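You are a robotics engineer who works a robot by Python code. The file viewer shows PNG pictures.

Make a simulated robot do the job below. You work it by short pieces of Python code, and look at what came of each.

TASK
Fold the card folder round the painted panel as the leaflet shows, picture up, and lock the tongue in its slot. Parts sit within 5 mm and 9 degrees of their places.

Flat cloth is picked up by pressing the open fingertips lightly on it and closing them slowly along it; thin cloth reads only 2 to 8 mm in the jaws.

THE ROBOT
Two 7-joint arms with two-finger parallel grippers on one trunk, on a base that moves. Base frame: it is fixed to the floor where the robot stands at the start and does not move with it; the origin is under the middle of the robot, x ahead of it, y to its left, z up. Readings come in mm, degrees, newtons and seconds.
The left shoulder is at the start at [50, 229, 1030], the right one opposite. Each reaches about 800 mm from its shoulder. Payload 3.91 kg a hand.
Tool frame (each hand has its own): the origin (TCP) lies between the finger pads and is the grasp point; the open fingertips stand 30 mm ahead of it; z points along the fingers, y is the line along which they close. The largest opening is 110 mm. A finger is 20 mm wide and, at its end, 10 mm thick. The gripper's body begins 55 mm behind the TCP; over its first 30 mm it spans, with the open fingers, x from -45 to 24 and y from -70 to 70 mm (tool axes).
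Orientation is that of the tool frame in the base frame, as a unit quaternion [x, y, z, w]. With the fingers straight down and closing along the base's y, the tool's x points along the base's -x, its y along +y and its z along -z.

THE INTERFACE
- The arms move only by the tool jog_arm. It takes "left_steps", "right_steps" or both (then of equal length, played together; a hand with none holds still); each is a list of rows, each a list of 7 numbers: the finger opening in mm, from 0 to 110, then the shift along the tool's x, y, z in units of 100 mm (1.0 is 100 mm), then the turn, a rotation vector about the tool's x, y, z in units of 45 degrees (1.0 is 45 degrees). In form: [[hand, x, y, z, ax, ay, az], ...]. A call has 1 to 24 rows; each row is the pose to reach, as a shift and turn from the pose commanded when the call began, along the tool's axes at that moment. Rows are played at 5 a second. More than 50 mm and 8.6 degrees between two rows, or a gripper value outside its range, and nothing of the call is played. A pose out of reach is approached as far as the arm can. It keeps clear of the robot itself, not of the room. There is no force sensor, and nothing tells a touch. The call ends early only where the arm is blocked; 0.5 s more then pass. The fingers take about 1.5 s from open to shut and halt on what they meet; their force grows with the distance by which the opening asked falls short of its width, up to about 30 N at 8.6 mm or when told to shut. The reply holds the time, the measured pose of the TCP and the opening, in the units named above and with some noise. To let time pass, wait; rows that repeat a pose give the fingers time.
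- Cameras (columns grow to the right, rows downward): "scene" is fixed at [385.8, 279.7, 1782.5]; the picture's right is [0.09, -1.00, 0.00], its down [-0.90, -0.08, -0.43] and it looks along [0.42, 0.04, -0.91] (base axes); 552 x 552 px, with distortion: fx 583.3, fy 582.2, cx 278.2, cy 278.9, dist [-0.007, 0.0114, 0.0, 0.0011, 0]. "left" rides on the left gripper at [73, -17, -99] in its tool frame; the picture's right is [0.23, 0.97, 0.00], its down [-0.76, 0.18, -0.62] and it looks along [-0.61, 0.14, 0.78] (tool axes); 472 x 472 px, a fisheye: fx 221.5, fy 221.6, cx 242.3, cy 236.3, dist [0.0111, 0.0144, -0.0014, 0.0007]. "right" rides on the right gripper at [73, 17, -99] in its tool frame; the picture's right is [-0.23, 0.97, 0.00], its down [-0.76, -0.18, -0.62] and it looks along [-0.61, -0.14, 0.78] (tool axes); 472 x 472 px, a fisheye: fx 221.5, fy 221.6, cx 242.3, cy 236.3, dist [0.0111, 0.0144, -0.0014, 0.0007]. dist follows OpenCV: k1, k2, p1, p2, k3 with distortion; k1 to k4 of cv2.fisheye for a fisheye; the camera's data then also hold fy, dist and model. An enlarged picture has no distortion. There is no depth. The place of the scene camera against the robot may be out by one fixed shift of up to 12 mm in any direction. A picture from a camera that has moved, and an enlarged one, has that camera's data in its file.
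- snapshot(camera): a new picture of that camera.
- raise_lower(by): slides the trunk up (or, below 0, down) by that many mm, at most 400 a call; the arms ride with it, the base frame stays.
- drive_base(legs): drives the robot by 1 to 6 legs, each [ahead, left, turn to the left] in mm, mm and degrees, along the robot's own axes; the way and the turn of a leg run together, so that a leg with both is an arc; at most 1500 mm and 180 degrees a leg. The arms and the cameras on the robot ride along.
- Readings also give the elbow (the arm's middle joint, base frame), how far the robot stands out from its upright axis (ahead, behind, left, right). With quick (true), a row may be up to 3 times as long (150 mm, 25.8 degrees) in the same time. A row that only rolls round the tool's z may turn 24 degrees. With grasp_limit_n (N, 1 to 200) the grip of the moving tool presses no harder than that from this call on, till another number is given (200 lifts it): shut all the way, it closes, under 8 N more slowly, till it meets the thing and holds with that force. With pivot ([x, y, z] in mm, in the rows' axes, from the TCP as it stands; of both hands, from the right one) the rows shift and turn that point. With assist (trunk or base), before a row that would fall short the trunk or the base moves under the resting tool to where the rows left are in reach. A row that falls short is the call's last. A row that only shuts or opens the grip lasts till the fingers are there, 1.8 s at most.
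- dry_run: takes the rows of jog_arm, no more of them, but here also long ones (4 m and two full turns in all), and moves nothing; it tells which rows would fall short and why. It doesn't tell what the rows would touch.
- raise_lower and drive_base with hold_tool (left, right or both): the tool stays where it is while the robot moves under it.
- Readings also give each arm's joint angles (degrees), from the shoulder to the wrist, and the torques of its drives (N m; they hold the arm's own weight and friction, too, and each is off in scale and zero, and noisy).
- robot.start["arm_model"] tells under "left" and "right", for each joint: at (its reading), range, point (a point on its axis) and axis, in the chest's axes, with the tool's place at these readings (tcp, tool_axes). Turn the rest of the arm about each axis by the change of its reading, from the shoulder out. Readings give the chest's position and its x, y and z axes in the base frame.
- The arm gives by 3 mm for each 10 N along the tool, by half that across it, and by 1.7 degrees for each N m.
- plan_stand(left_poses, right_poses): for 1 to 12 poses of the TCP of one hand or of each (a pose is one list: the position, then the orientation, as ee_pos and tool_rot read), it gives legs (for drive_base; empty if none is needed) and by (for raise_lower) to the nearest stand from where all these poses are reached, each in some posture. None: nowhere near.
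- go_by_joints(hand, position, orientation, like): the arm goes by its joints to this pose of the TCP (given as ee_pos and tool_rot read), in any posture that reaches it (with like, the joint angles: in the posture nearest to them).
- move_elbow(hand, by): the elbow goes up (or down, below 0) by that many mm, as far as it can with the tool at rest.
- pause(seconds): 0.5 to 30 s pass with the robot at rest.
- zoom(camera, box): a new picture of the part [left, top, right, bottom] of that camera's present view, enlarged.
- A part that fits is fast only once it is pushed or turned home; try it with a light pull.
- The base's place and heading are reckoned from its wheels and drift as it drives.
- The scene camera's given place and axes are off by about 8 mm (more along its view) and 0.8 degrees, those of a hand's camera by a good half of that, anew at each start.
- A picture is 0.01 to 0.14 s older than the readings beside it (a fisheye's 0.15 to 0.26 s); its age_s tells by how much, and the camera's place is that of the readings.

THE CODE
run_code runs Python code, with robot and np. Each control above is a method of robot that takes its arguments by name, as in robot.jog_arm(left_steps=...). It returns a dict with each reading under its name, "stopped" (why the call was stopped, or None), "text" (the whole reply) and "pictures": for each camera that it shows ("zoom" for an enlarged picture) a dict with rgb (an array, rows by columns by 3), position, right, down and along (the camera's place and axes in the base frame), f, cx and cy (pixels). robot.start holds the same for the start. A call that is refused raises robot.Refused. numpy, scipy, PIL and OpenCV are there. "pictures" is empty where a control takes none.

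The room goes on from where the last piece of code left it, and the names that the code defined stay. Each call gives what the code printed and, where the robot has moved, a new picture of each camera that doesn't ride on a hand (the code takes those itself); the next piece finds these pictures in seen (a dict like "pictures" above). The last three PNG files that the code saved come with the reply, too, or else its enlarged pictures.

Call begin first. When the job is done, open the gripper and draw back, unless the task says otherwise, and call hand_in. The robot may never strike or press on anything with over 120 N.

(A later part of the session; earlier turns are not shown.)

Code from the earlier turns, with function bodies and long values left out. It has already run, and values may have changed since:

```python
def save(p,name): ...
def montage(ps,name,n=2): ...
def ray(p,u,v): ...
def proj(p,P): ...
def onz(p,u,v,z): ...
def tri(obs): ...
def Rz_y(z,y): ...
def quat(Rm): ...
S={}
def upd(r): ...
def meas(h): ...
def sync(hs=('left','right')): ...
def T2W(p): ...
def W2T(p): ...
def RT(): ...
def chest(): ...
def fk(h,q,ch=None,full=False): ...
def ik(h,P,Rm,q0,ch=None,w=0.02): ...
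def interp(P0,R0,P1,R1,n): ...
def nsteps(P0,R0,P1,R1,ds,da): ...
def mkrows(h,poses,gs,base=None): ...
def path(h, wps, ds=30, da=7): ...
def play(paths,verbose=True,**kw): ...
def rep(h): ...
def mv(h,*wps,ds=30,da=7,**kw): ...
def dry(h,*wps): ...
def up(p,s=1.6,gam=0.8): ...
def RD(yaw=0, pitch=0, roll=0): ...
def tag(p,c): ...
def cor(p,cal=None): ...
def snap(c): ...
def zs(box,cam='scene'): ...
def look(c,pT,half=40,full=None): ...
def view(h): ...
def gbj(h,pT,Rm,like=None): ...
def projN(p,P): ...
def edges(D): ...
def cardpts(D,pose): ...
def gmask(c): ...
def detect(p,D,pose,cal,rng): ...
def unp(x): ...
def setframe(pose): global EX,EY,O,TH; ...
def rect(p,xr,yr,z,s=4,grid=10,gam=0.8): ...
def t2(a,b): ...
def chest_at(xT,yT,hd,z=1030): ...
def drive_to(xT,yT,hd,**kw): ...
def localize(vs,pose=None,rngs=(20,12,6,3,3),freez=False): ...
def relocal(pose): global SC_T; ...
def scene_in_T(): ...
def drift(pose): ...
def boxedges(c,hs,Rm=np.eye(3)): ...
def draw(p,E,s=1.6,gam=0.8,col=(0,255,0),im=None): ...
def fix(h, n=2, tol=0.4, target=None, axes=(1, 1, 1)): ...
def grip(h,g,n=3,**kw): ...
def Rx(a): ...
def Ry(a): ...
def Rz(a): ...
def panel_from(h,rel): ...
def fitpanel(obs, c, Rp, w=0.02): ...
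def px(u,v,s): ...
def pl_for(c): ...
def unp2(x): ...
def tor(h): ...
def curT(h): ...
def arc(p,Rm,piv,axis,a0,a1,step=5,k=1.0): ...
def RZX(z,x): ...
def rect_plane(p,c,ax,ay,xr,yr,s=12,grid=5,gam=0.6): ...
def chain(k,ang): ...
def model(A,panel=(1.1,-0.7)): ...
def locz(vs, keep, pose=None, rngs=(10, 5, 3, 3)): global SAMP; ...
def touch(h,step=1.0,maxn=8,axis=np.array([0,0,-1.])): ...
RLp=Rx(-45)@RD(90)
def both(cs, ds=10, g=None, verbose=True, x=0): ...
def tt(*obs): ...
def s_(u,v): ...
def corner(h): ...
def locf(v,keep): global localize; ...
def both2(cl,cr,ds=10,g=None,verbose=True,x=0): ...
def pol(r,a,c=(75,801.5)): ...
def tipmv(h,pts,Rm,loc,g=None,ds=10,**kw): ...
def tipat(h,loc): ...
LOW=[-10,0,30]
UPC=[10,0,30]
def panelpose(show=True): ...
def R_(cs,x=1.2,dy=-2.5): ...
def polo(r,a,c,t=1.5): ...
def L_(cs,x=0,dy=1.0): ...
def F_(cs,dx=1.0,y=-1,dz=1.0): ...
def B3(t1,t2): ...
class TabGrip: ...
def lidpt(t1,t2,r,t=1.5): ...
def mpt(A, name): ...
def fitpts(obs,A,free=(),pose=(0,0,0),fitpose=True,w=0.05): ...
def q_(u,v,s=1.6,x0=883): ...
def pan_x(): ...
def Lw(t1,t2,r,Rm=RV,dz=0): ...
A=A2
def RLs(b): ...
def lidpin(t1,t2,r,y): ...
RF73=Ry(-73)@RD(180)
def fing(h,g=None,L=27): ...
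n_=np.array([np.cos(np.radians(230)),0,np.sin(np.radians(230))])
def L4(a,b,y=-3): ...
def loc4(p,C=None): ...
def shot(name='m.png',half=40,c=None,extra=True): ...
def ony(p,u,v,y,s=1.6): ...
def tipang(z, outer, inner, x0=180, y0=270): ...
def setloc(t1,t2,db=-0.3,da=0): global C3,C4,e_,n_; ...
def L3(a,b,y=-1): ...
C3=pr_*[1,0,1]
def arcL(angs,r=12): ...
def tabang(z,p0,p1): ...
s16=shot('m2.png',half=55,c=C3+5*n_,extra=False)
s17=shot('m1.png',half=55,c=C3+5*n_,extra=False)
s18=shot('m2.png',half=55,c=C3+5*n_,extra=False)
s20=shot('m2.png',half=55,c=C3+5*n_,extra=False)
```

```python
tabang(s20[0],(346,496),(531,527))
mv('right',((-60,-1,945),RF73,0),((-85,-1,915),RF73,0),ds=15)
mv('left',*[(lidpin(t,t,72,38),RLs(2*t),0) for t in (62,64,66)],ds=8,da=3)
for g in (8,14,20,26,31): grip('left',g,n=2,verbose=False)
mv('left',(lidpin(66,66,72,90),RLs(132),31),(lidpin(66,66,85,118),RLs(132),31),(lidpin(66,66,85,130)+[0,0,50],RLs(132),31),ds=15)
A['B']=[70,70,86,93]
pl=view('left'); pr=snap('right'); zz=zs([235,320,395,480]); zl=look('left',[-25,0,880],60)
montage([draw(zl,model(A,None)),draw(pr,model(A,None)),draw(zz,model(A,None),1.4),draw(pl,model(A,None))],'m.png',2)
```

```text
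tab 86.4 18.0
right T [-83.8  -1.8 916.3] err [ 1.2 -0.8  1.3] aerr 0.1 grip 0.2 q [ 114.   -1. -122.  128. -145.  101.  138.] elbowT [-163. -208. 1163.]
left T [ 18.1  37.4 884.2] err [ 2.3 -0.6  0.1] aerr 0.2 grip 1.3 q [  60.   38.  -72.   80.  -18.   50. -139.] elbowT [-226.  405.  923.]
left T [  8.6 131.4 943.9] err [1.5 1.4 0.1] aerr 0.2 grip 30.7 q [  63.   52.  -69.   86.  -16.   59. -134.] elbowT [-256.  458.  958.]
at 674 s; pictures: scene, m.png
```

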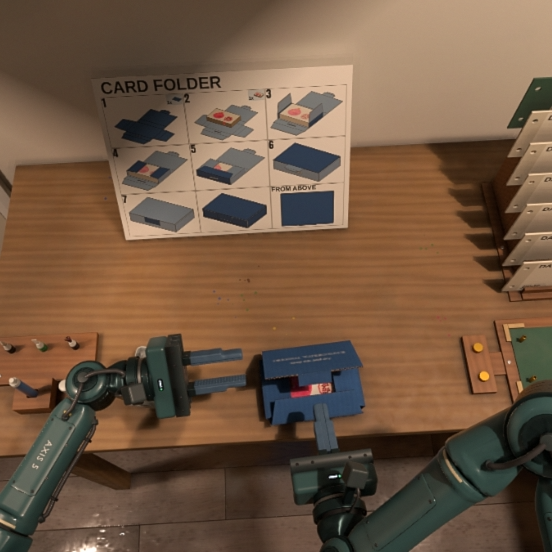

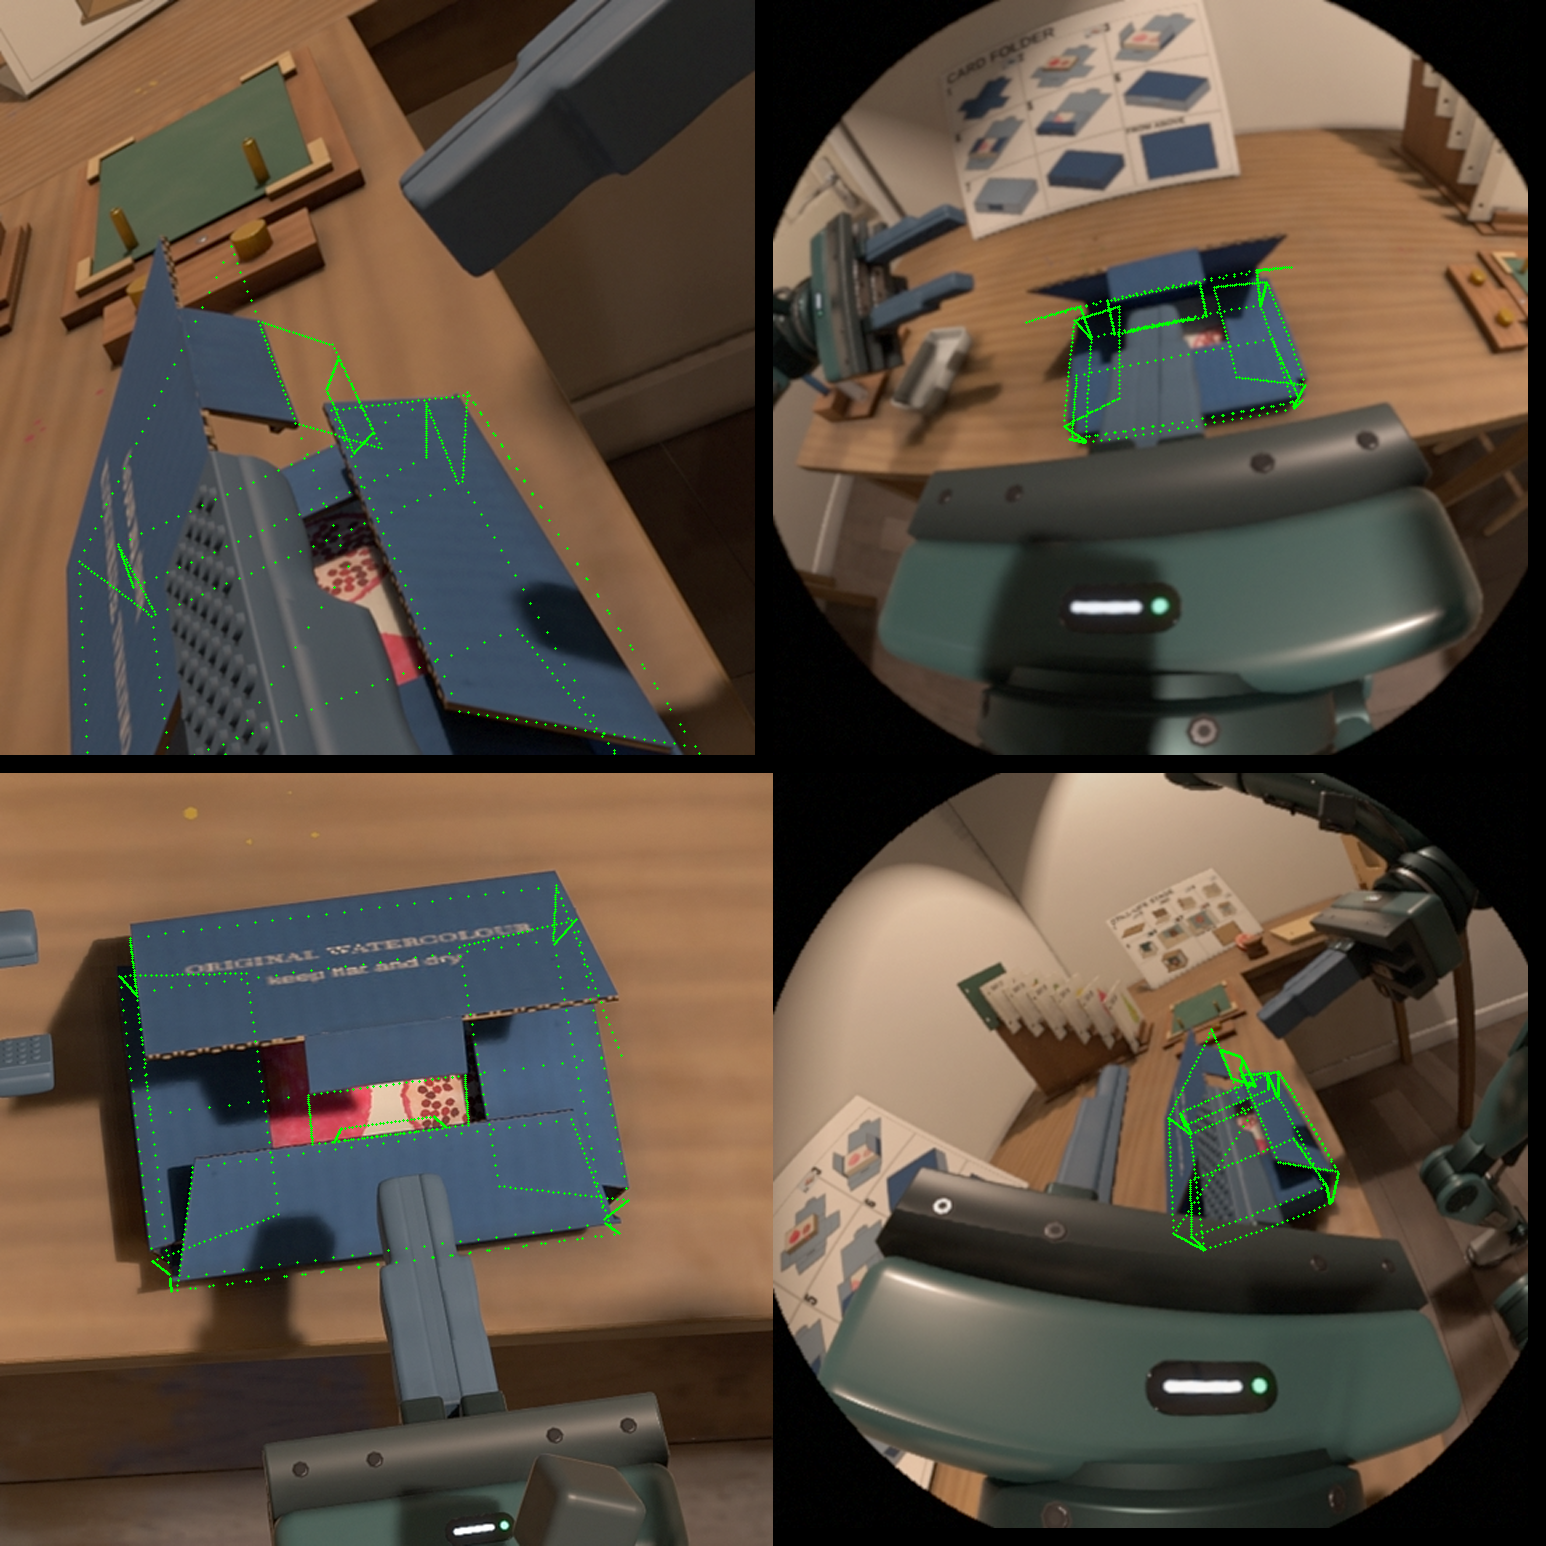

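```python
Z=lambda u,v: px(u,v-773,1.4)
ob=[(zz,('L',0,1),)+Z(149.5,1249),(zz,('L',0,2),)+Z(119,966),(zz,('R',0,2),)+Z(626,1187),(zz,('F',0,2),)+Z(173,1280),(zz,('F',0,1),)+Z(619,1221),
    (zz,('B',0,1),)+Z(130,922),(zz,('B',0,2),)+Z(556,871),(zz,('B',1,1),)+Z(147,1057),(zz,('B',1,2),)+Z(618,999),
    (pr,('B',1,1),)+px(1030-773,292,1.6),(pr,('B',1,2),)+px(1286-773,237,1.6),(zl,('B',1,2),)+px(165,237,1.6)]
pose,A3=fitpts(ob,A,free=[('B',0),('B',1),('F',0)])
setframe(pose); A=A3
montage([draw(zl,model(A,None)),draw(pr,model(A,None)),draw(zz,model(A,None),1.4),draw(pl,model(A,None))],'m.png',2)
def RC(t): return Ry(t)@RD(90)
def cage(xr,zr,t,g=76,y=0):
    Rm=RC(t); return (np.array([xr,y,zr])-30*Rm[:,2]+g/2*Rm[:,1],Rm,g)
print(RC(20).round(2),cage(50,825,17)[0])
dry('left',((20,140,990),RLp),((40,40,990),RC(15)),cage(95,900,25),cage(80,850,25),cage(55,825,25),cage(50,825,6))
dry('right',((-100,0,880),RF73),((-100,0,824),RF73),((-80,0,824),RF73))
```

```text
res [2.2, -0.6, 1.0, -1.4, 1.4, 0.9, -1.0, -0.8, 0.1, 0.9, 0.4, 0.7, -0.3, 0.4, -1.0, 1.3, 0.1, 1.1, -3.5, 0.1, -1.0, -0.7, -1.8, 1.9]
pose [3.96, -0.77, -0.09] {'L': [79, 87], 'R': [79, 87], 'F': [70.5, 80.0], 'B': [67.3, 64.9, 86.0, 93.0]}
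[[-0.  -0.9 -0.3]
 [-1.   0.   0. ]
 [ 0.   0.3 -0.9]] [ 22.4   0.  864.8]
left hand would fall short: row 3, 4 (row 3: joint 6 at its end (1 is at the shoulder); short by 44.0 mm and 7.0 degrees; another posture of the arm reaches the last pose; with assist the robot looks for a place from which the rows are in reach)
every row is in reach
at 674 s; pictures: scene, m.png
```

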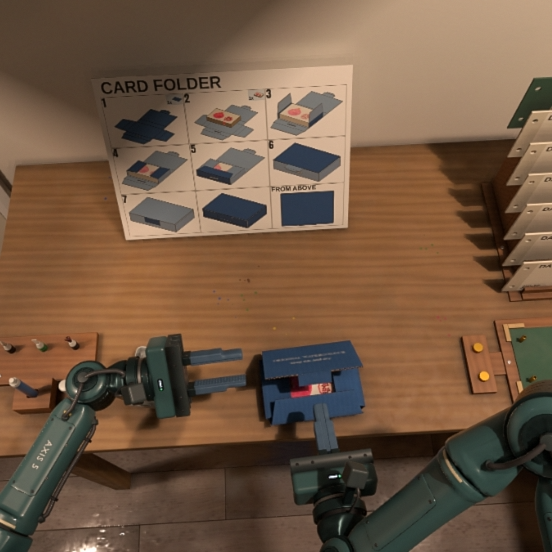

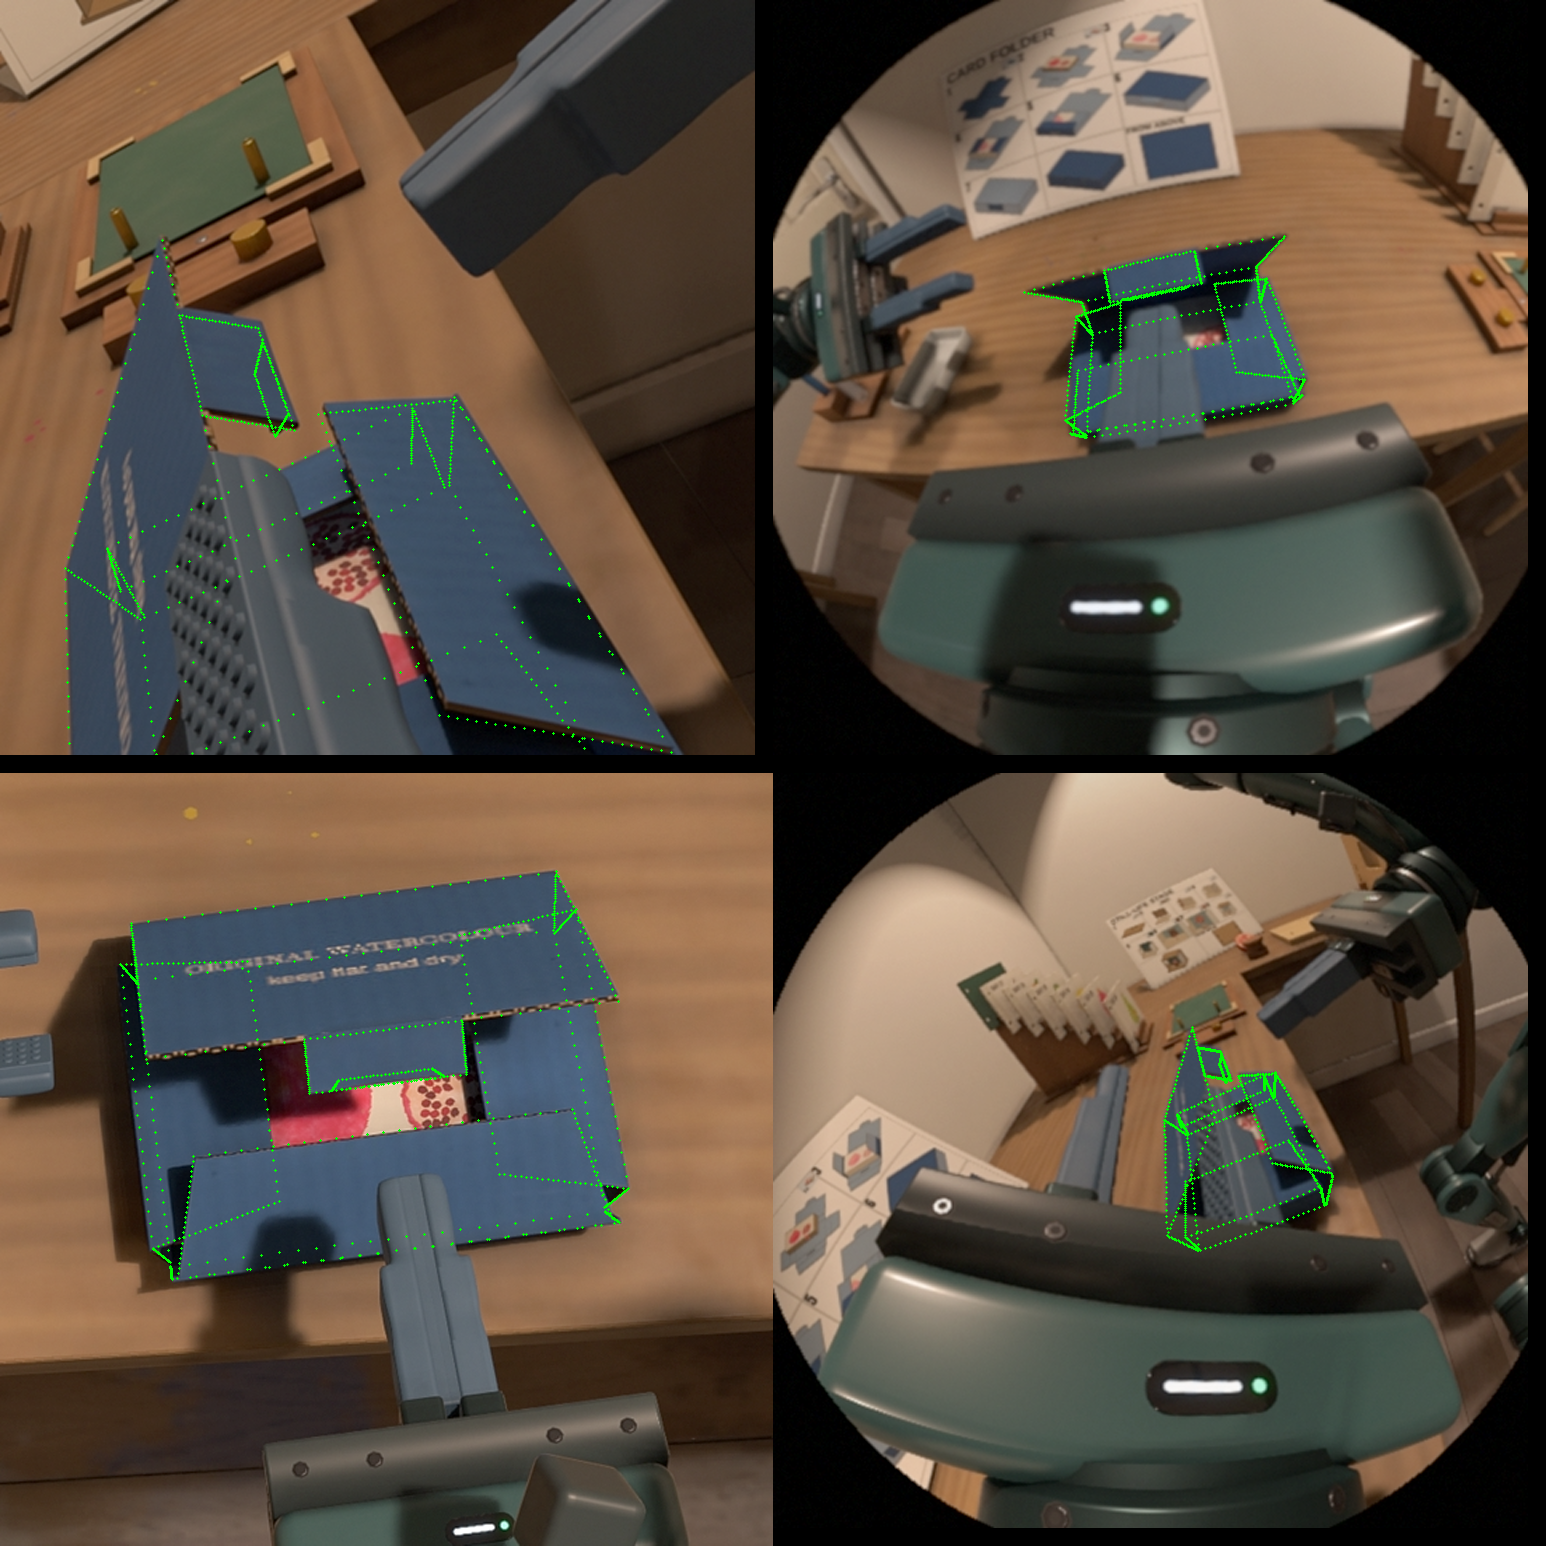

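```python
RHO=30
def RC(t): return Ry(t)@Rx(-RHO)@RD(90)
def cage(xr,zr,t,g=76,y=0):
    Rm=RC(t); return (np.array([xr,y,zr])-Rm@np.array([-10,-g/2,30]),Rm,g)
for RHO in (20,30,40):
    print(RHO,cage(50,825,17)[0]); dry('left',((20,120,985),RC(5)),cage(100,895,25),cage(88,850,25),cage(55,825,25),cage(50,825,6))
```

```text
20 [ 22.9   0.9 866.3]
left hand would fall short: row 2, 3 (row 2: the arm is stretched; short by 21.0 mm and 3.0 degrees; another posture of the arm reaches the last pose; with assist the robot looks for a place from which the rows are in reach)
30 [ 22.7   6.3 865.7]
left hand would fall short: row 2 (row 2: the arm is stretched; short by 6.0 mm and 1.0 degrees; another posture of the arm reaches the last pose; with assist the robot looks for a place from which the rows are in reach)
40 [ 22.3  11.6 864.2]
every row is in reach
at 674 s; pictures: scene
```

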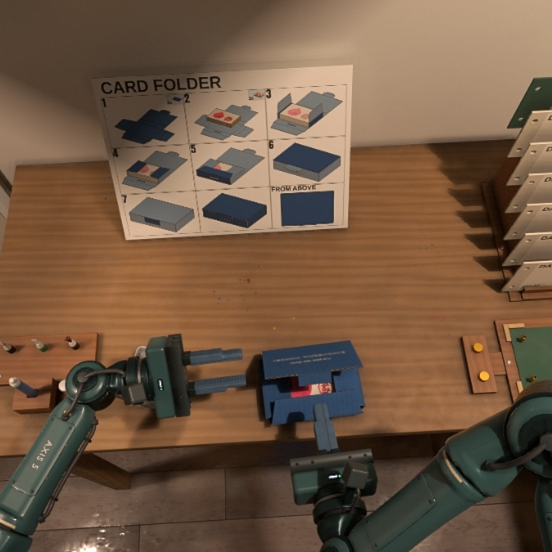

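```python
RHO=40
tipmv('right',[(-75,0,870),(-70,0,830),(-63,0,825.5)],RF73,UPC,g=72,ds=12)
print(tipat('right',UPC))
mv('left',((20,120,985),RC(5),76),cage(102,900,25),ds=25,da=6)
mv('left',cage(96,870,25),ds=10)
pl=view('left'); pr=snap('right'); zz=zs([235,320,395,480])
def ov(p,s=1.6,hs=('left','right'),gam=0.7):
    im=draw(p,model(A,None),s,gam)
    for h in hs: im=draw(p,fing(h),s,col=(255,255,0),im=im)
    return im
montage([ov(pl),ov(pr),ov(zz,1.4)],'m.png',2)
```

```text
right T [-94.4   0.1 825.2] err [0.2 0.1 0.5] aerr 0.2 grip 72.7 q [ 103.   -8. -134.  122. -153.  104.  147.] elbowT [-153. -170. 1093.]
[-62.8   0.1 825.9]
left T [ 80.4  12.  941.9] err [ 0.4  0.4 -0.8] aerr 0.3 grip 76.0 q [ 95.   4. -99.  28. -34.  93. -56.] elbowT [-139.  236. 1068.]
left T [ 75.3  12.6 912. ] err [ 1.3  0.9 -0.7] aerr 0.2 grip 76.0 q [ 93.   7. -99.  33. -35.  89. -57.] elbowT [-141.  246. 1055.]
at 682 s; pictures: scene, m.png
```

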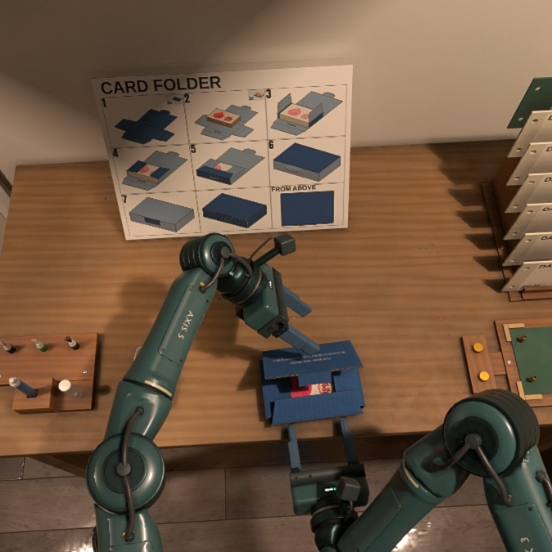

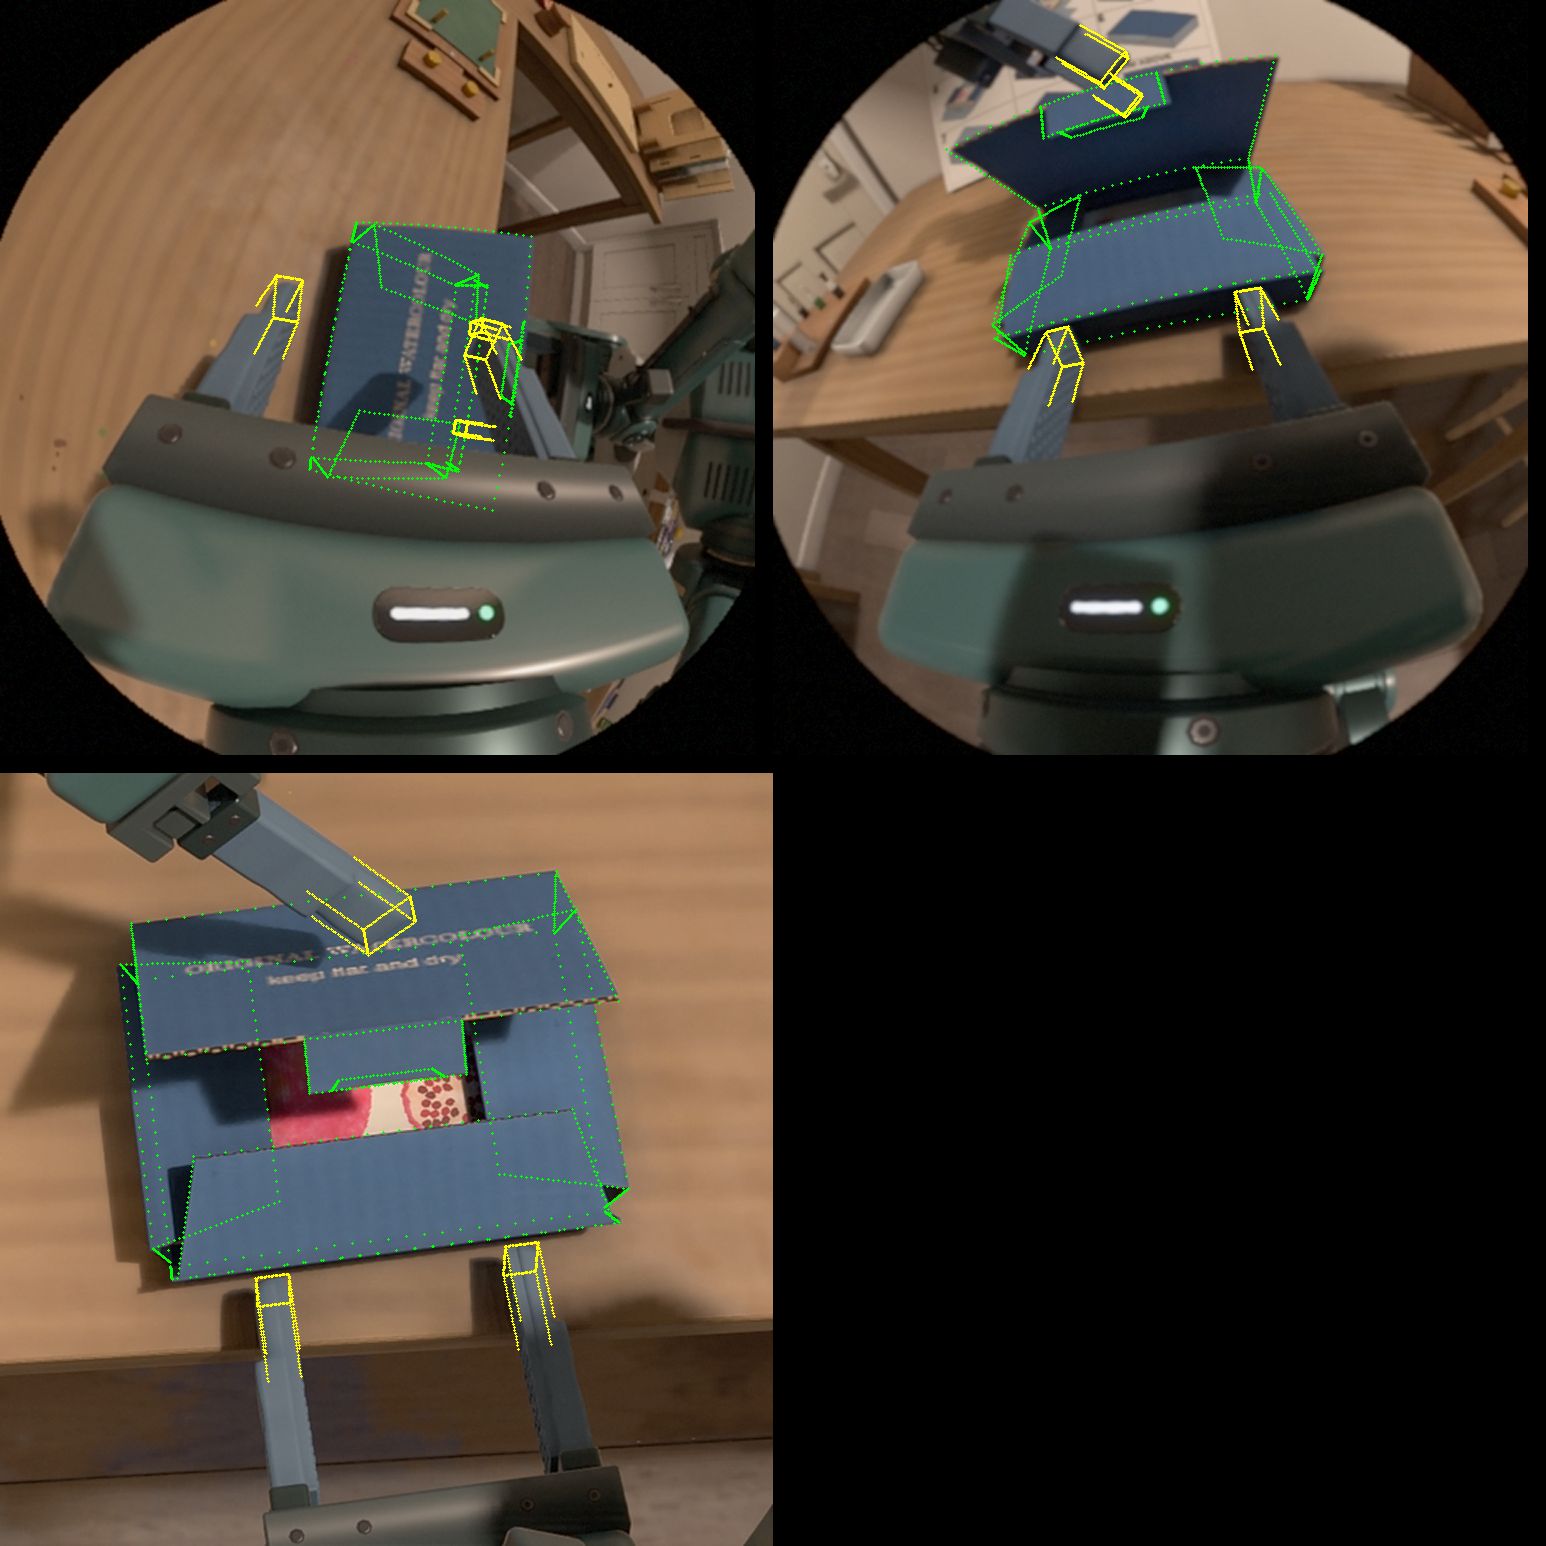

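```python
mv('left',cage(86,851,25),cage(73,837,25),cage(62,826,25),ds=6)
tipmv('right',[(-60,0,825.5)],RF73,UPC,g=72,ds=3)
def LP(): 
    g=S['left_gripper_width']; print('rear',tipat('left',[-10,-g/2,30]),'front',tipat('left',[-10,g/2,30]),'R upc',tipat('right',UPC),'tq',tor('left'),tor('right'))
LP()
A['B']=[80,80,86,93]
def pics(name='m.png'):
    upd(robot.pause(seconds=0.5)); pl=look('left',[10,0,830],110); pr=look('right',[-55,0,828],75); zz=zs([250,340,380,450]); 
    montage([ov(pl),ov(pr),ov(zz,1.4),up(pr,1.6,0.5)],name,2); return pl,pr,zz
q1=pics()
```

```text
left T [ 42.3  12.  867.9] err [ 2.3  0.3 -0.8] aerr 0.1 grip 76.0 q [  90.   16. -101.   52.  -37.   77.  -54.] elbowT [-148.  294. 1044.]
right T [-91.4  -0.5 825.3] err [ 0.2 -0.5  0.6] aerr 0.2 grip 72.7 q [ 102.   -8. -135.  121. -154.  103.  147.] elbowT [-152. -171. 1096.]
rear [ 64.3   0.5 825.4] front [ -4.6   0.6 857.4] R upc [-59.8  -0.5 826. ] tq [15.9  0.4  3.7  0.2  0.9  0.  -0.1] [11.9  3.   3.3  0.1 -0.5  0.7  0. ]
at 685 s; pictures: scene, m.png
```

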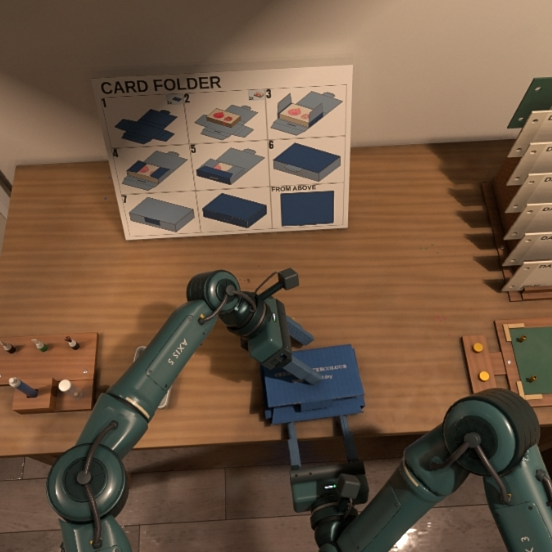

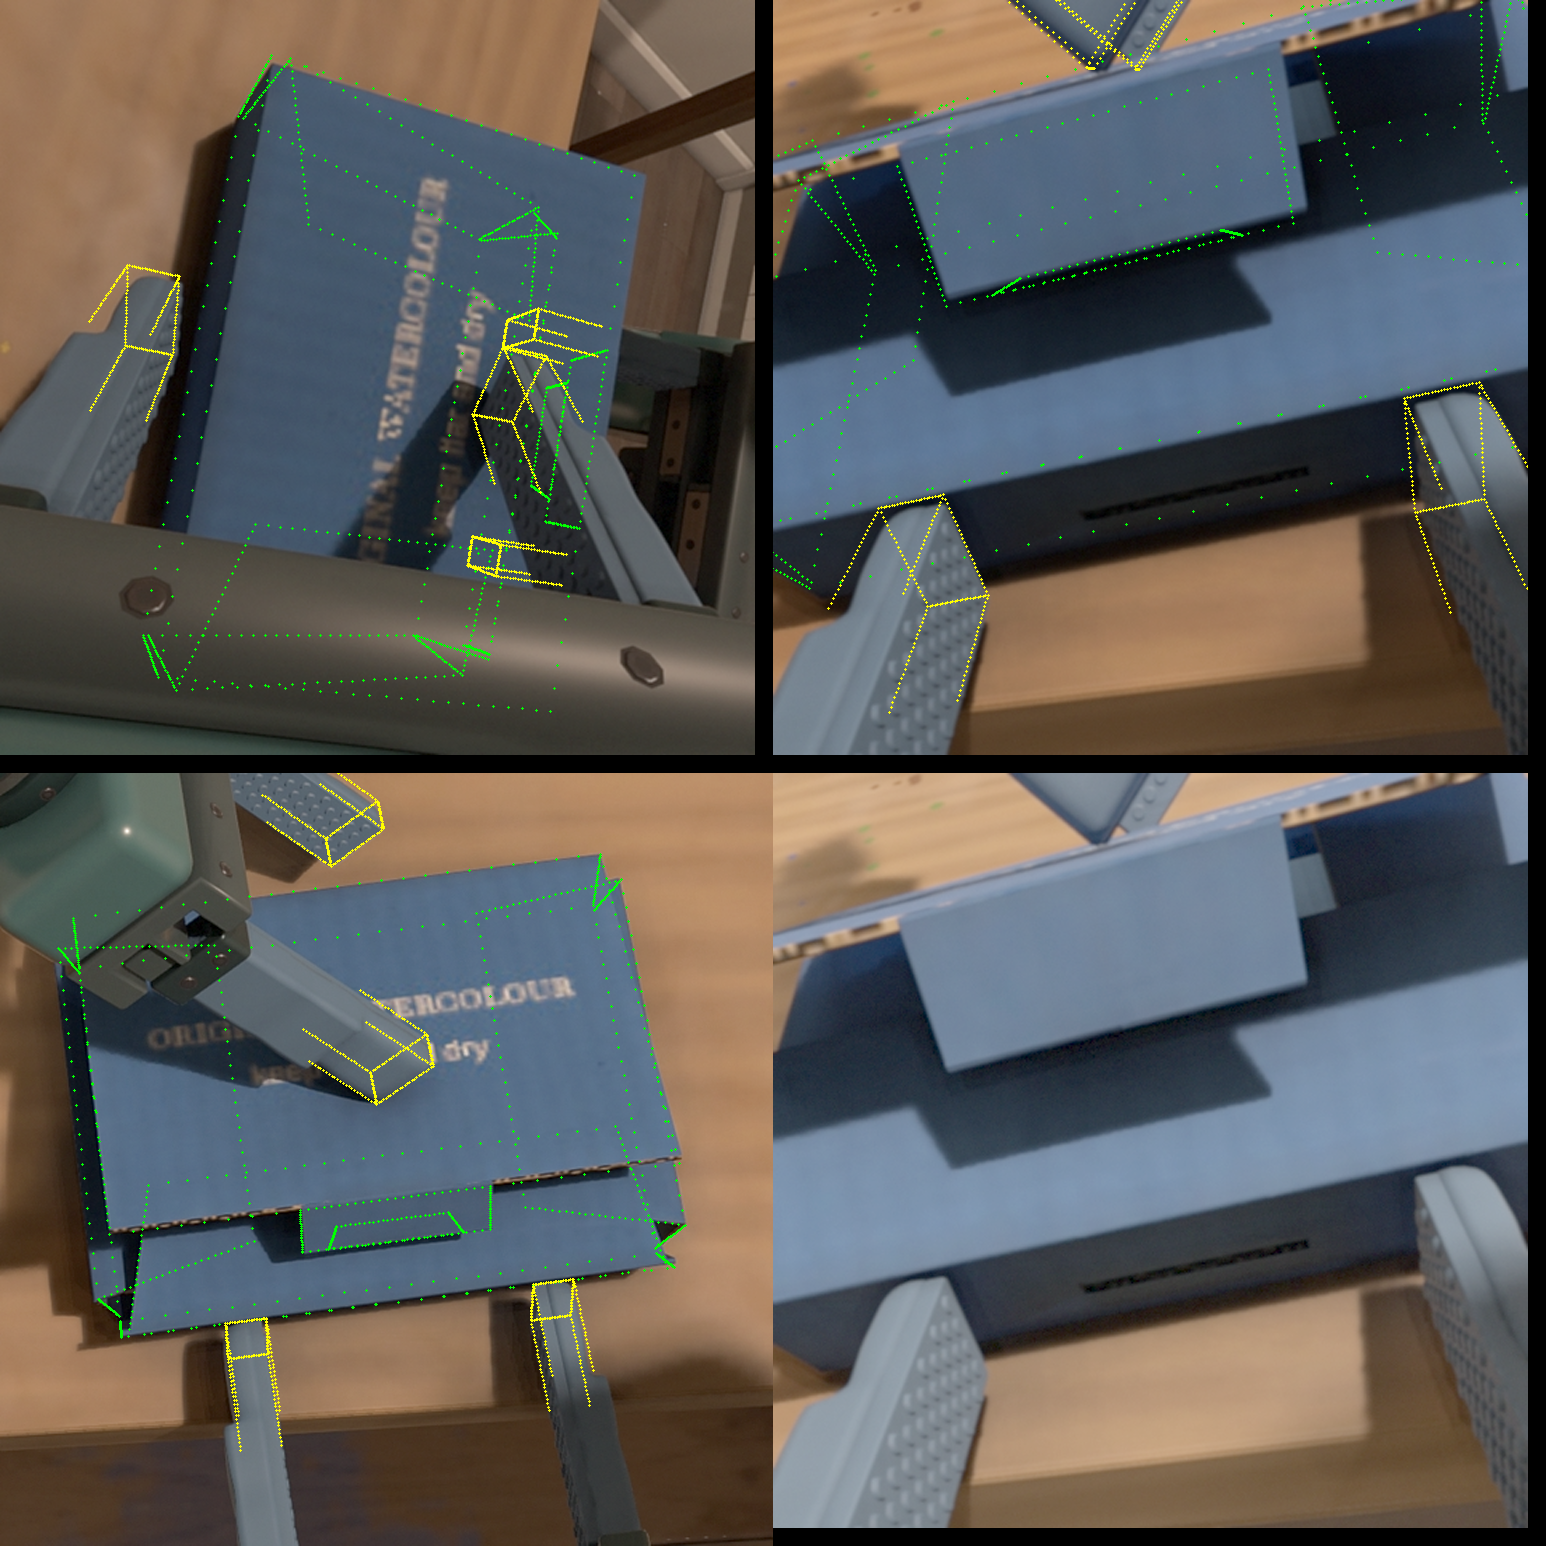

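```python
def RU(x,z=825.5,g=72,y=0,Rm=None): Rm=RF73 if Rm is None else Rm; return (np.array([x,y,z])-Rm@np.array(UPC,float),Rm,g)
def both(lw,rw):
    pL=[];pR=[]
    for a,b in zip(lw,rw):
        pL.append((T2W(a[0]),RT()@a[1],a[2])); pR.append((T2W(b[0]),RT()@b[1],b[2]))
    return play({'left':pL,'right':pR})
mv('left',cage(54,826,25),ds=2)
LP()
ts=np.linspace(0,1,9)[1:]
both([cage(54-5.5*t,826,25) for t in ts],[RU(-60+9.7*t) for t in ts])
LP()
A['B']=[92,70,86,93]; A['F']=[91,80]
q2=pics()
```

```text
left T [ 34.1  11.6 868.2] err [ 2.1  0.  -0.5] aerr 0.3 grip 76.0 q [  90.   17. -101.   56.  -37.   75.  -53.] elbowT [-148.  304. 1046.]
rear [ 56.2   0.1 825.5] front [-12.8   0.2 857.5] R upc [-59.6  -0.6 826.2] tq [15.5  0.8  3.7  0.4  0.9 -0.  -0. ] [11.3  2.3  3.2  0.2 -0.4  0.7  0. ]
left T [ 27.6  11.9 868.8] err [1.1 0.2 0.1] aerr 0.3 grip 76.3 q [  90.   18. -101.   59.  -38.   74.  -52.] elbowT [-151.  309. 1049.]
right T [-81.8  -0.2 825. ] err [ 0.2 -0.2  0.3] aerr 0.3 grip 72.7 q [ 102.   -8. -135.  120. -155.  102.  146.] elbowT [-152. -173. 1100.]
rear [ 49.9   0.4 826.1] front [-19.4   0.3 858. ] R upc [-50.1  -0.1 825.9] tq [15.3 -0.4  3.9  0.9  1.4  0.3  0. ] [10.7  3.1  2.5 -0.4 -0.3  0.5  0.1]
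at 689 s; pictures: scene, m.png
```

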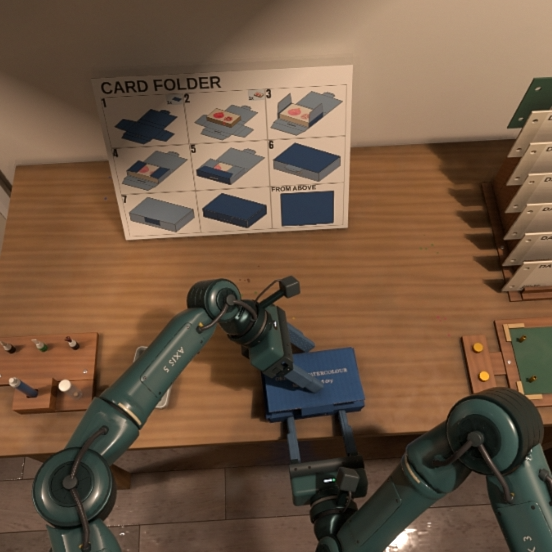

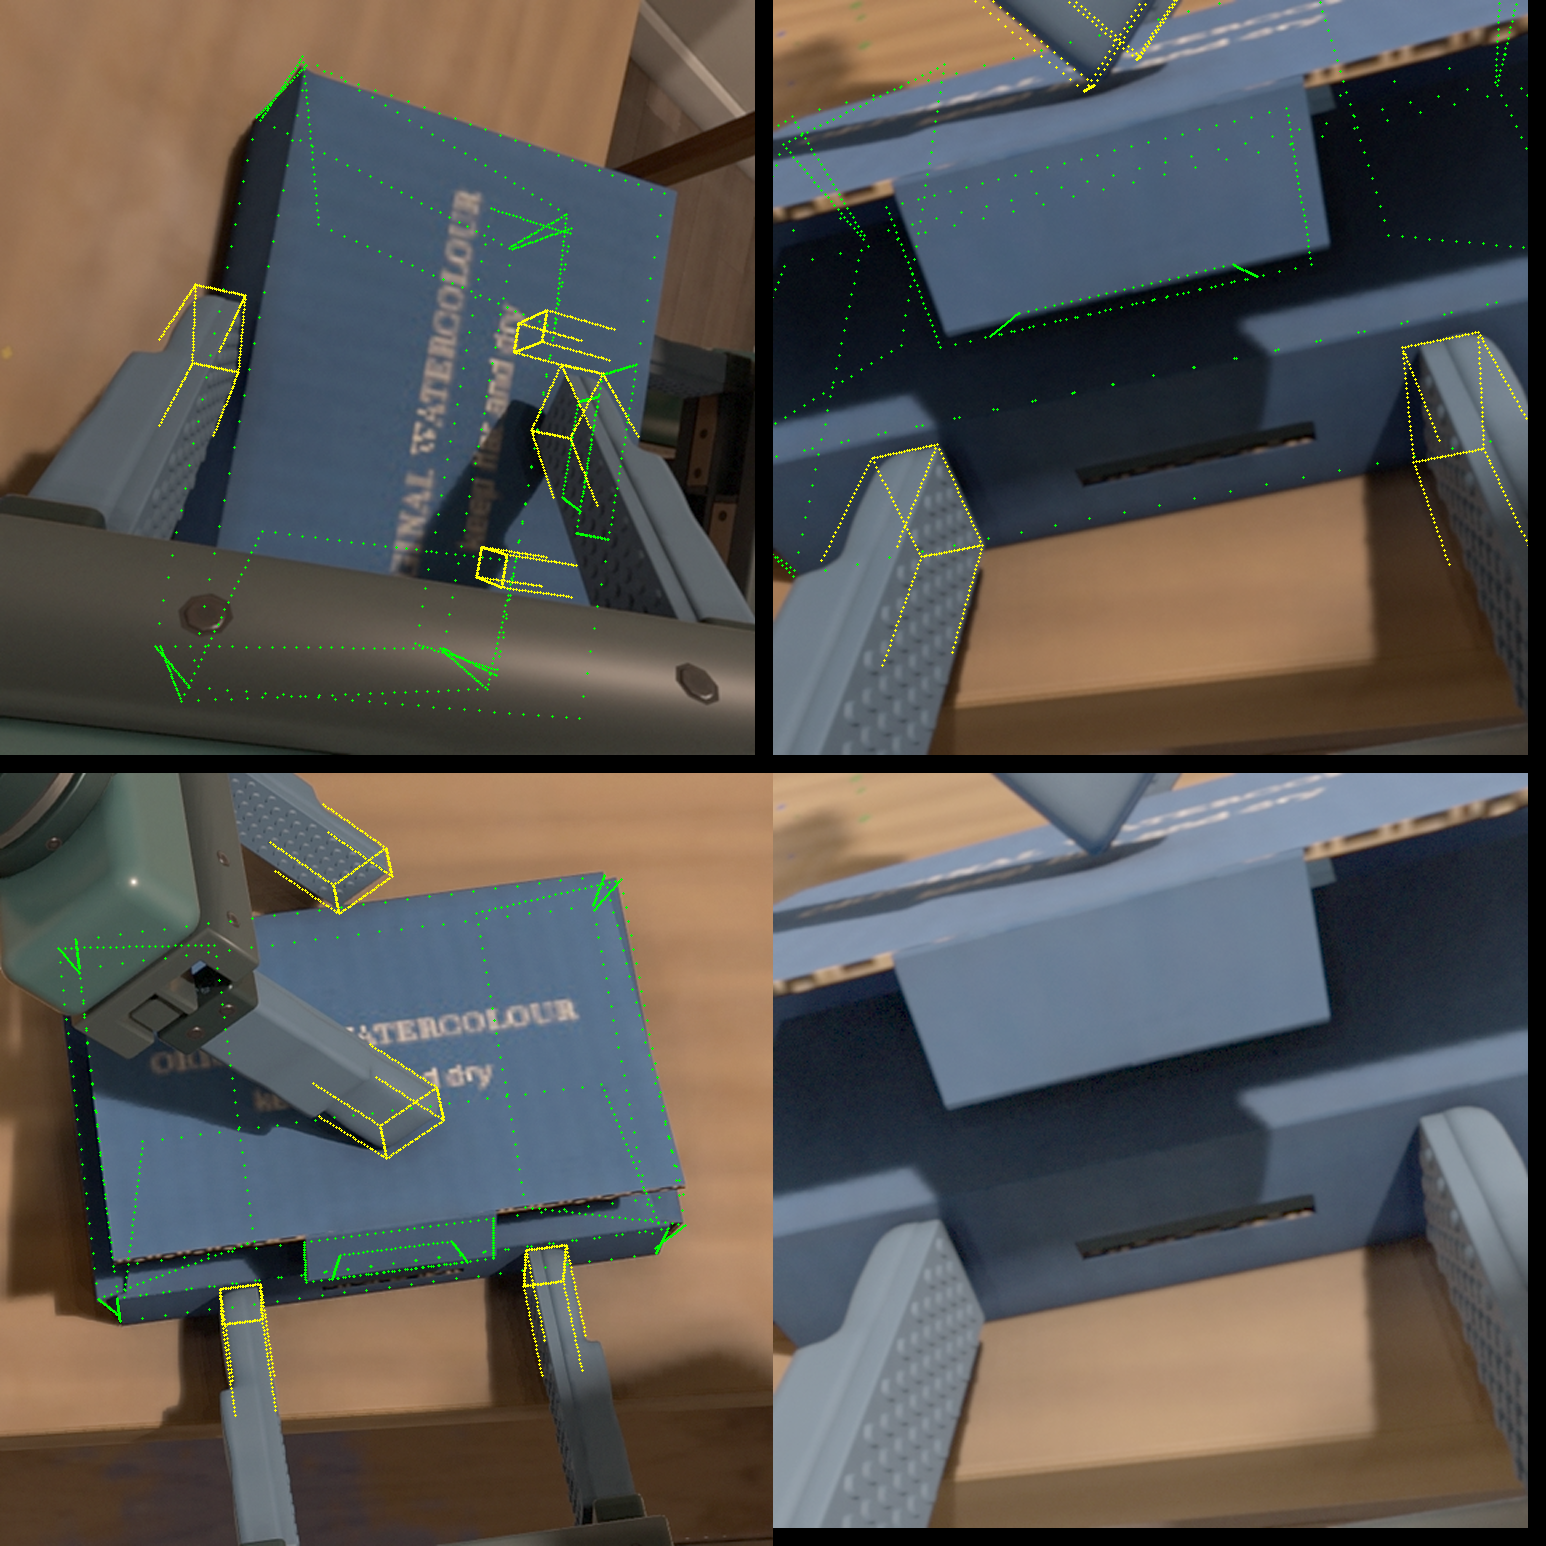

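```python
both([cage(48,826,25),cage(47.3,826,25)],[RU(-49.6),RU(-49.0)])
LP()
mv('left',cage(47.3,826,17.5),ds=2,da=1.2)
LP()
A['B']=[93,75,86,93]; A['F']=[93,80]
q3=pics()
```

```text
left T [ 27.4  12.5 867.4] err [ 2.1  0.9 -1.3] aerr 0.4 grip 76.7 q [  90.   19. -101.   59.  -38.   74.  -52.] elbowT [-151.  309. 1046.]
right T [-82.    0.4 824.5] err [-1.4  0.4 -0.2] aerr 0.2 grip 72.7 q [ 102.   -8. -135.  120. -154.  102.  146.] elbowT [-152. -173. 1100.]
rear [ 50.    0.9 824.7] front [-19.7   1.  856.6] R upc [-50.4   0.5 825.3] tq [14.8 -0.   3.9  1.4  1.6  0.6  0. ] [12.5  4.   2.3 -0.8 -0.4  0.6  0. ]
left T [ 21.9  11.6 865.9] err [ 2.  -0.   0.4] aerr 0.6 grip 76.8 q [  91.   23. -101.   68.  -42.   65.  -52.] elbowT [-158.  330. 1053.]
rear [ 50.1  -0.1 826.6] front [-23.4  -0.2 849.1] R upc [-50.2   0.3 825.3] tq [14.3 -0.2  4.   1.3  1.4  0.6  0.1] [11.9  3.7  2.6 -0.9 -0.4  0.7  0. ]
at 692 s; pictures: scene, m.png
```

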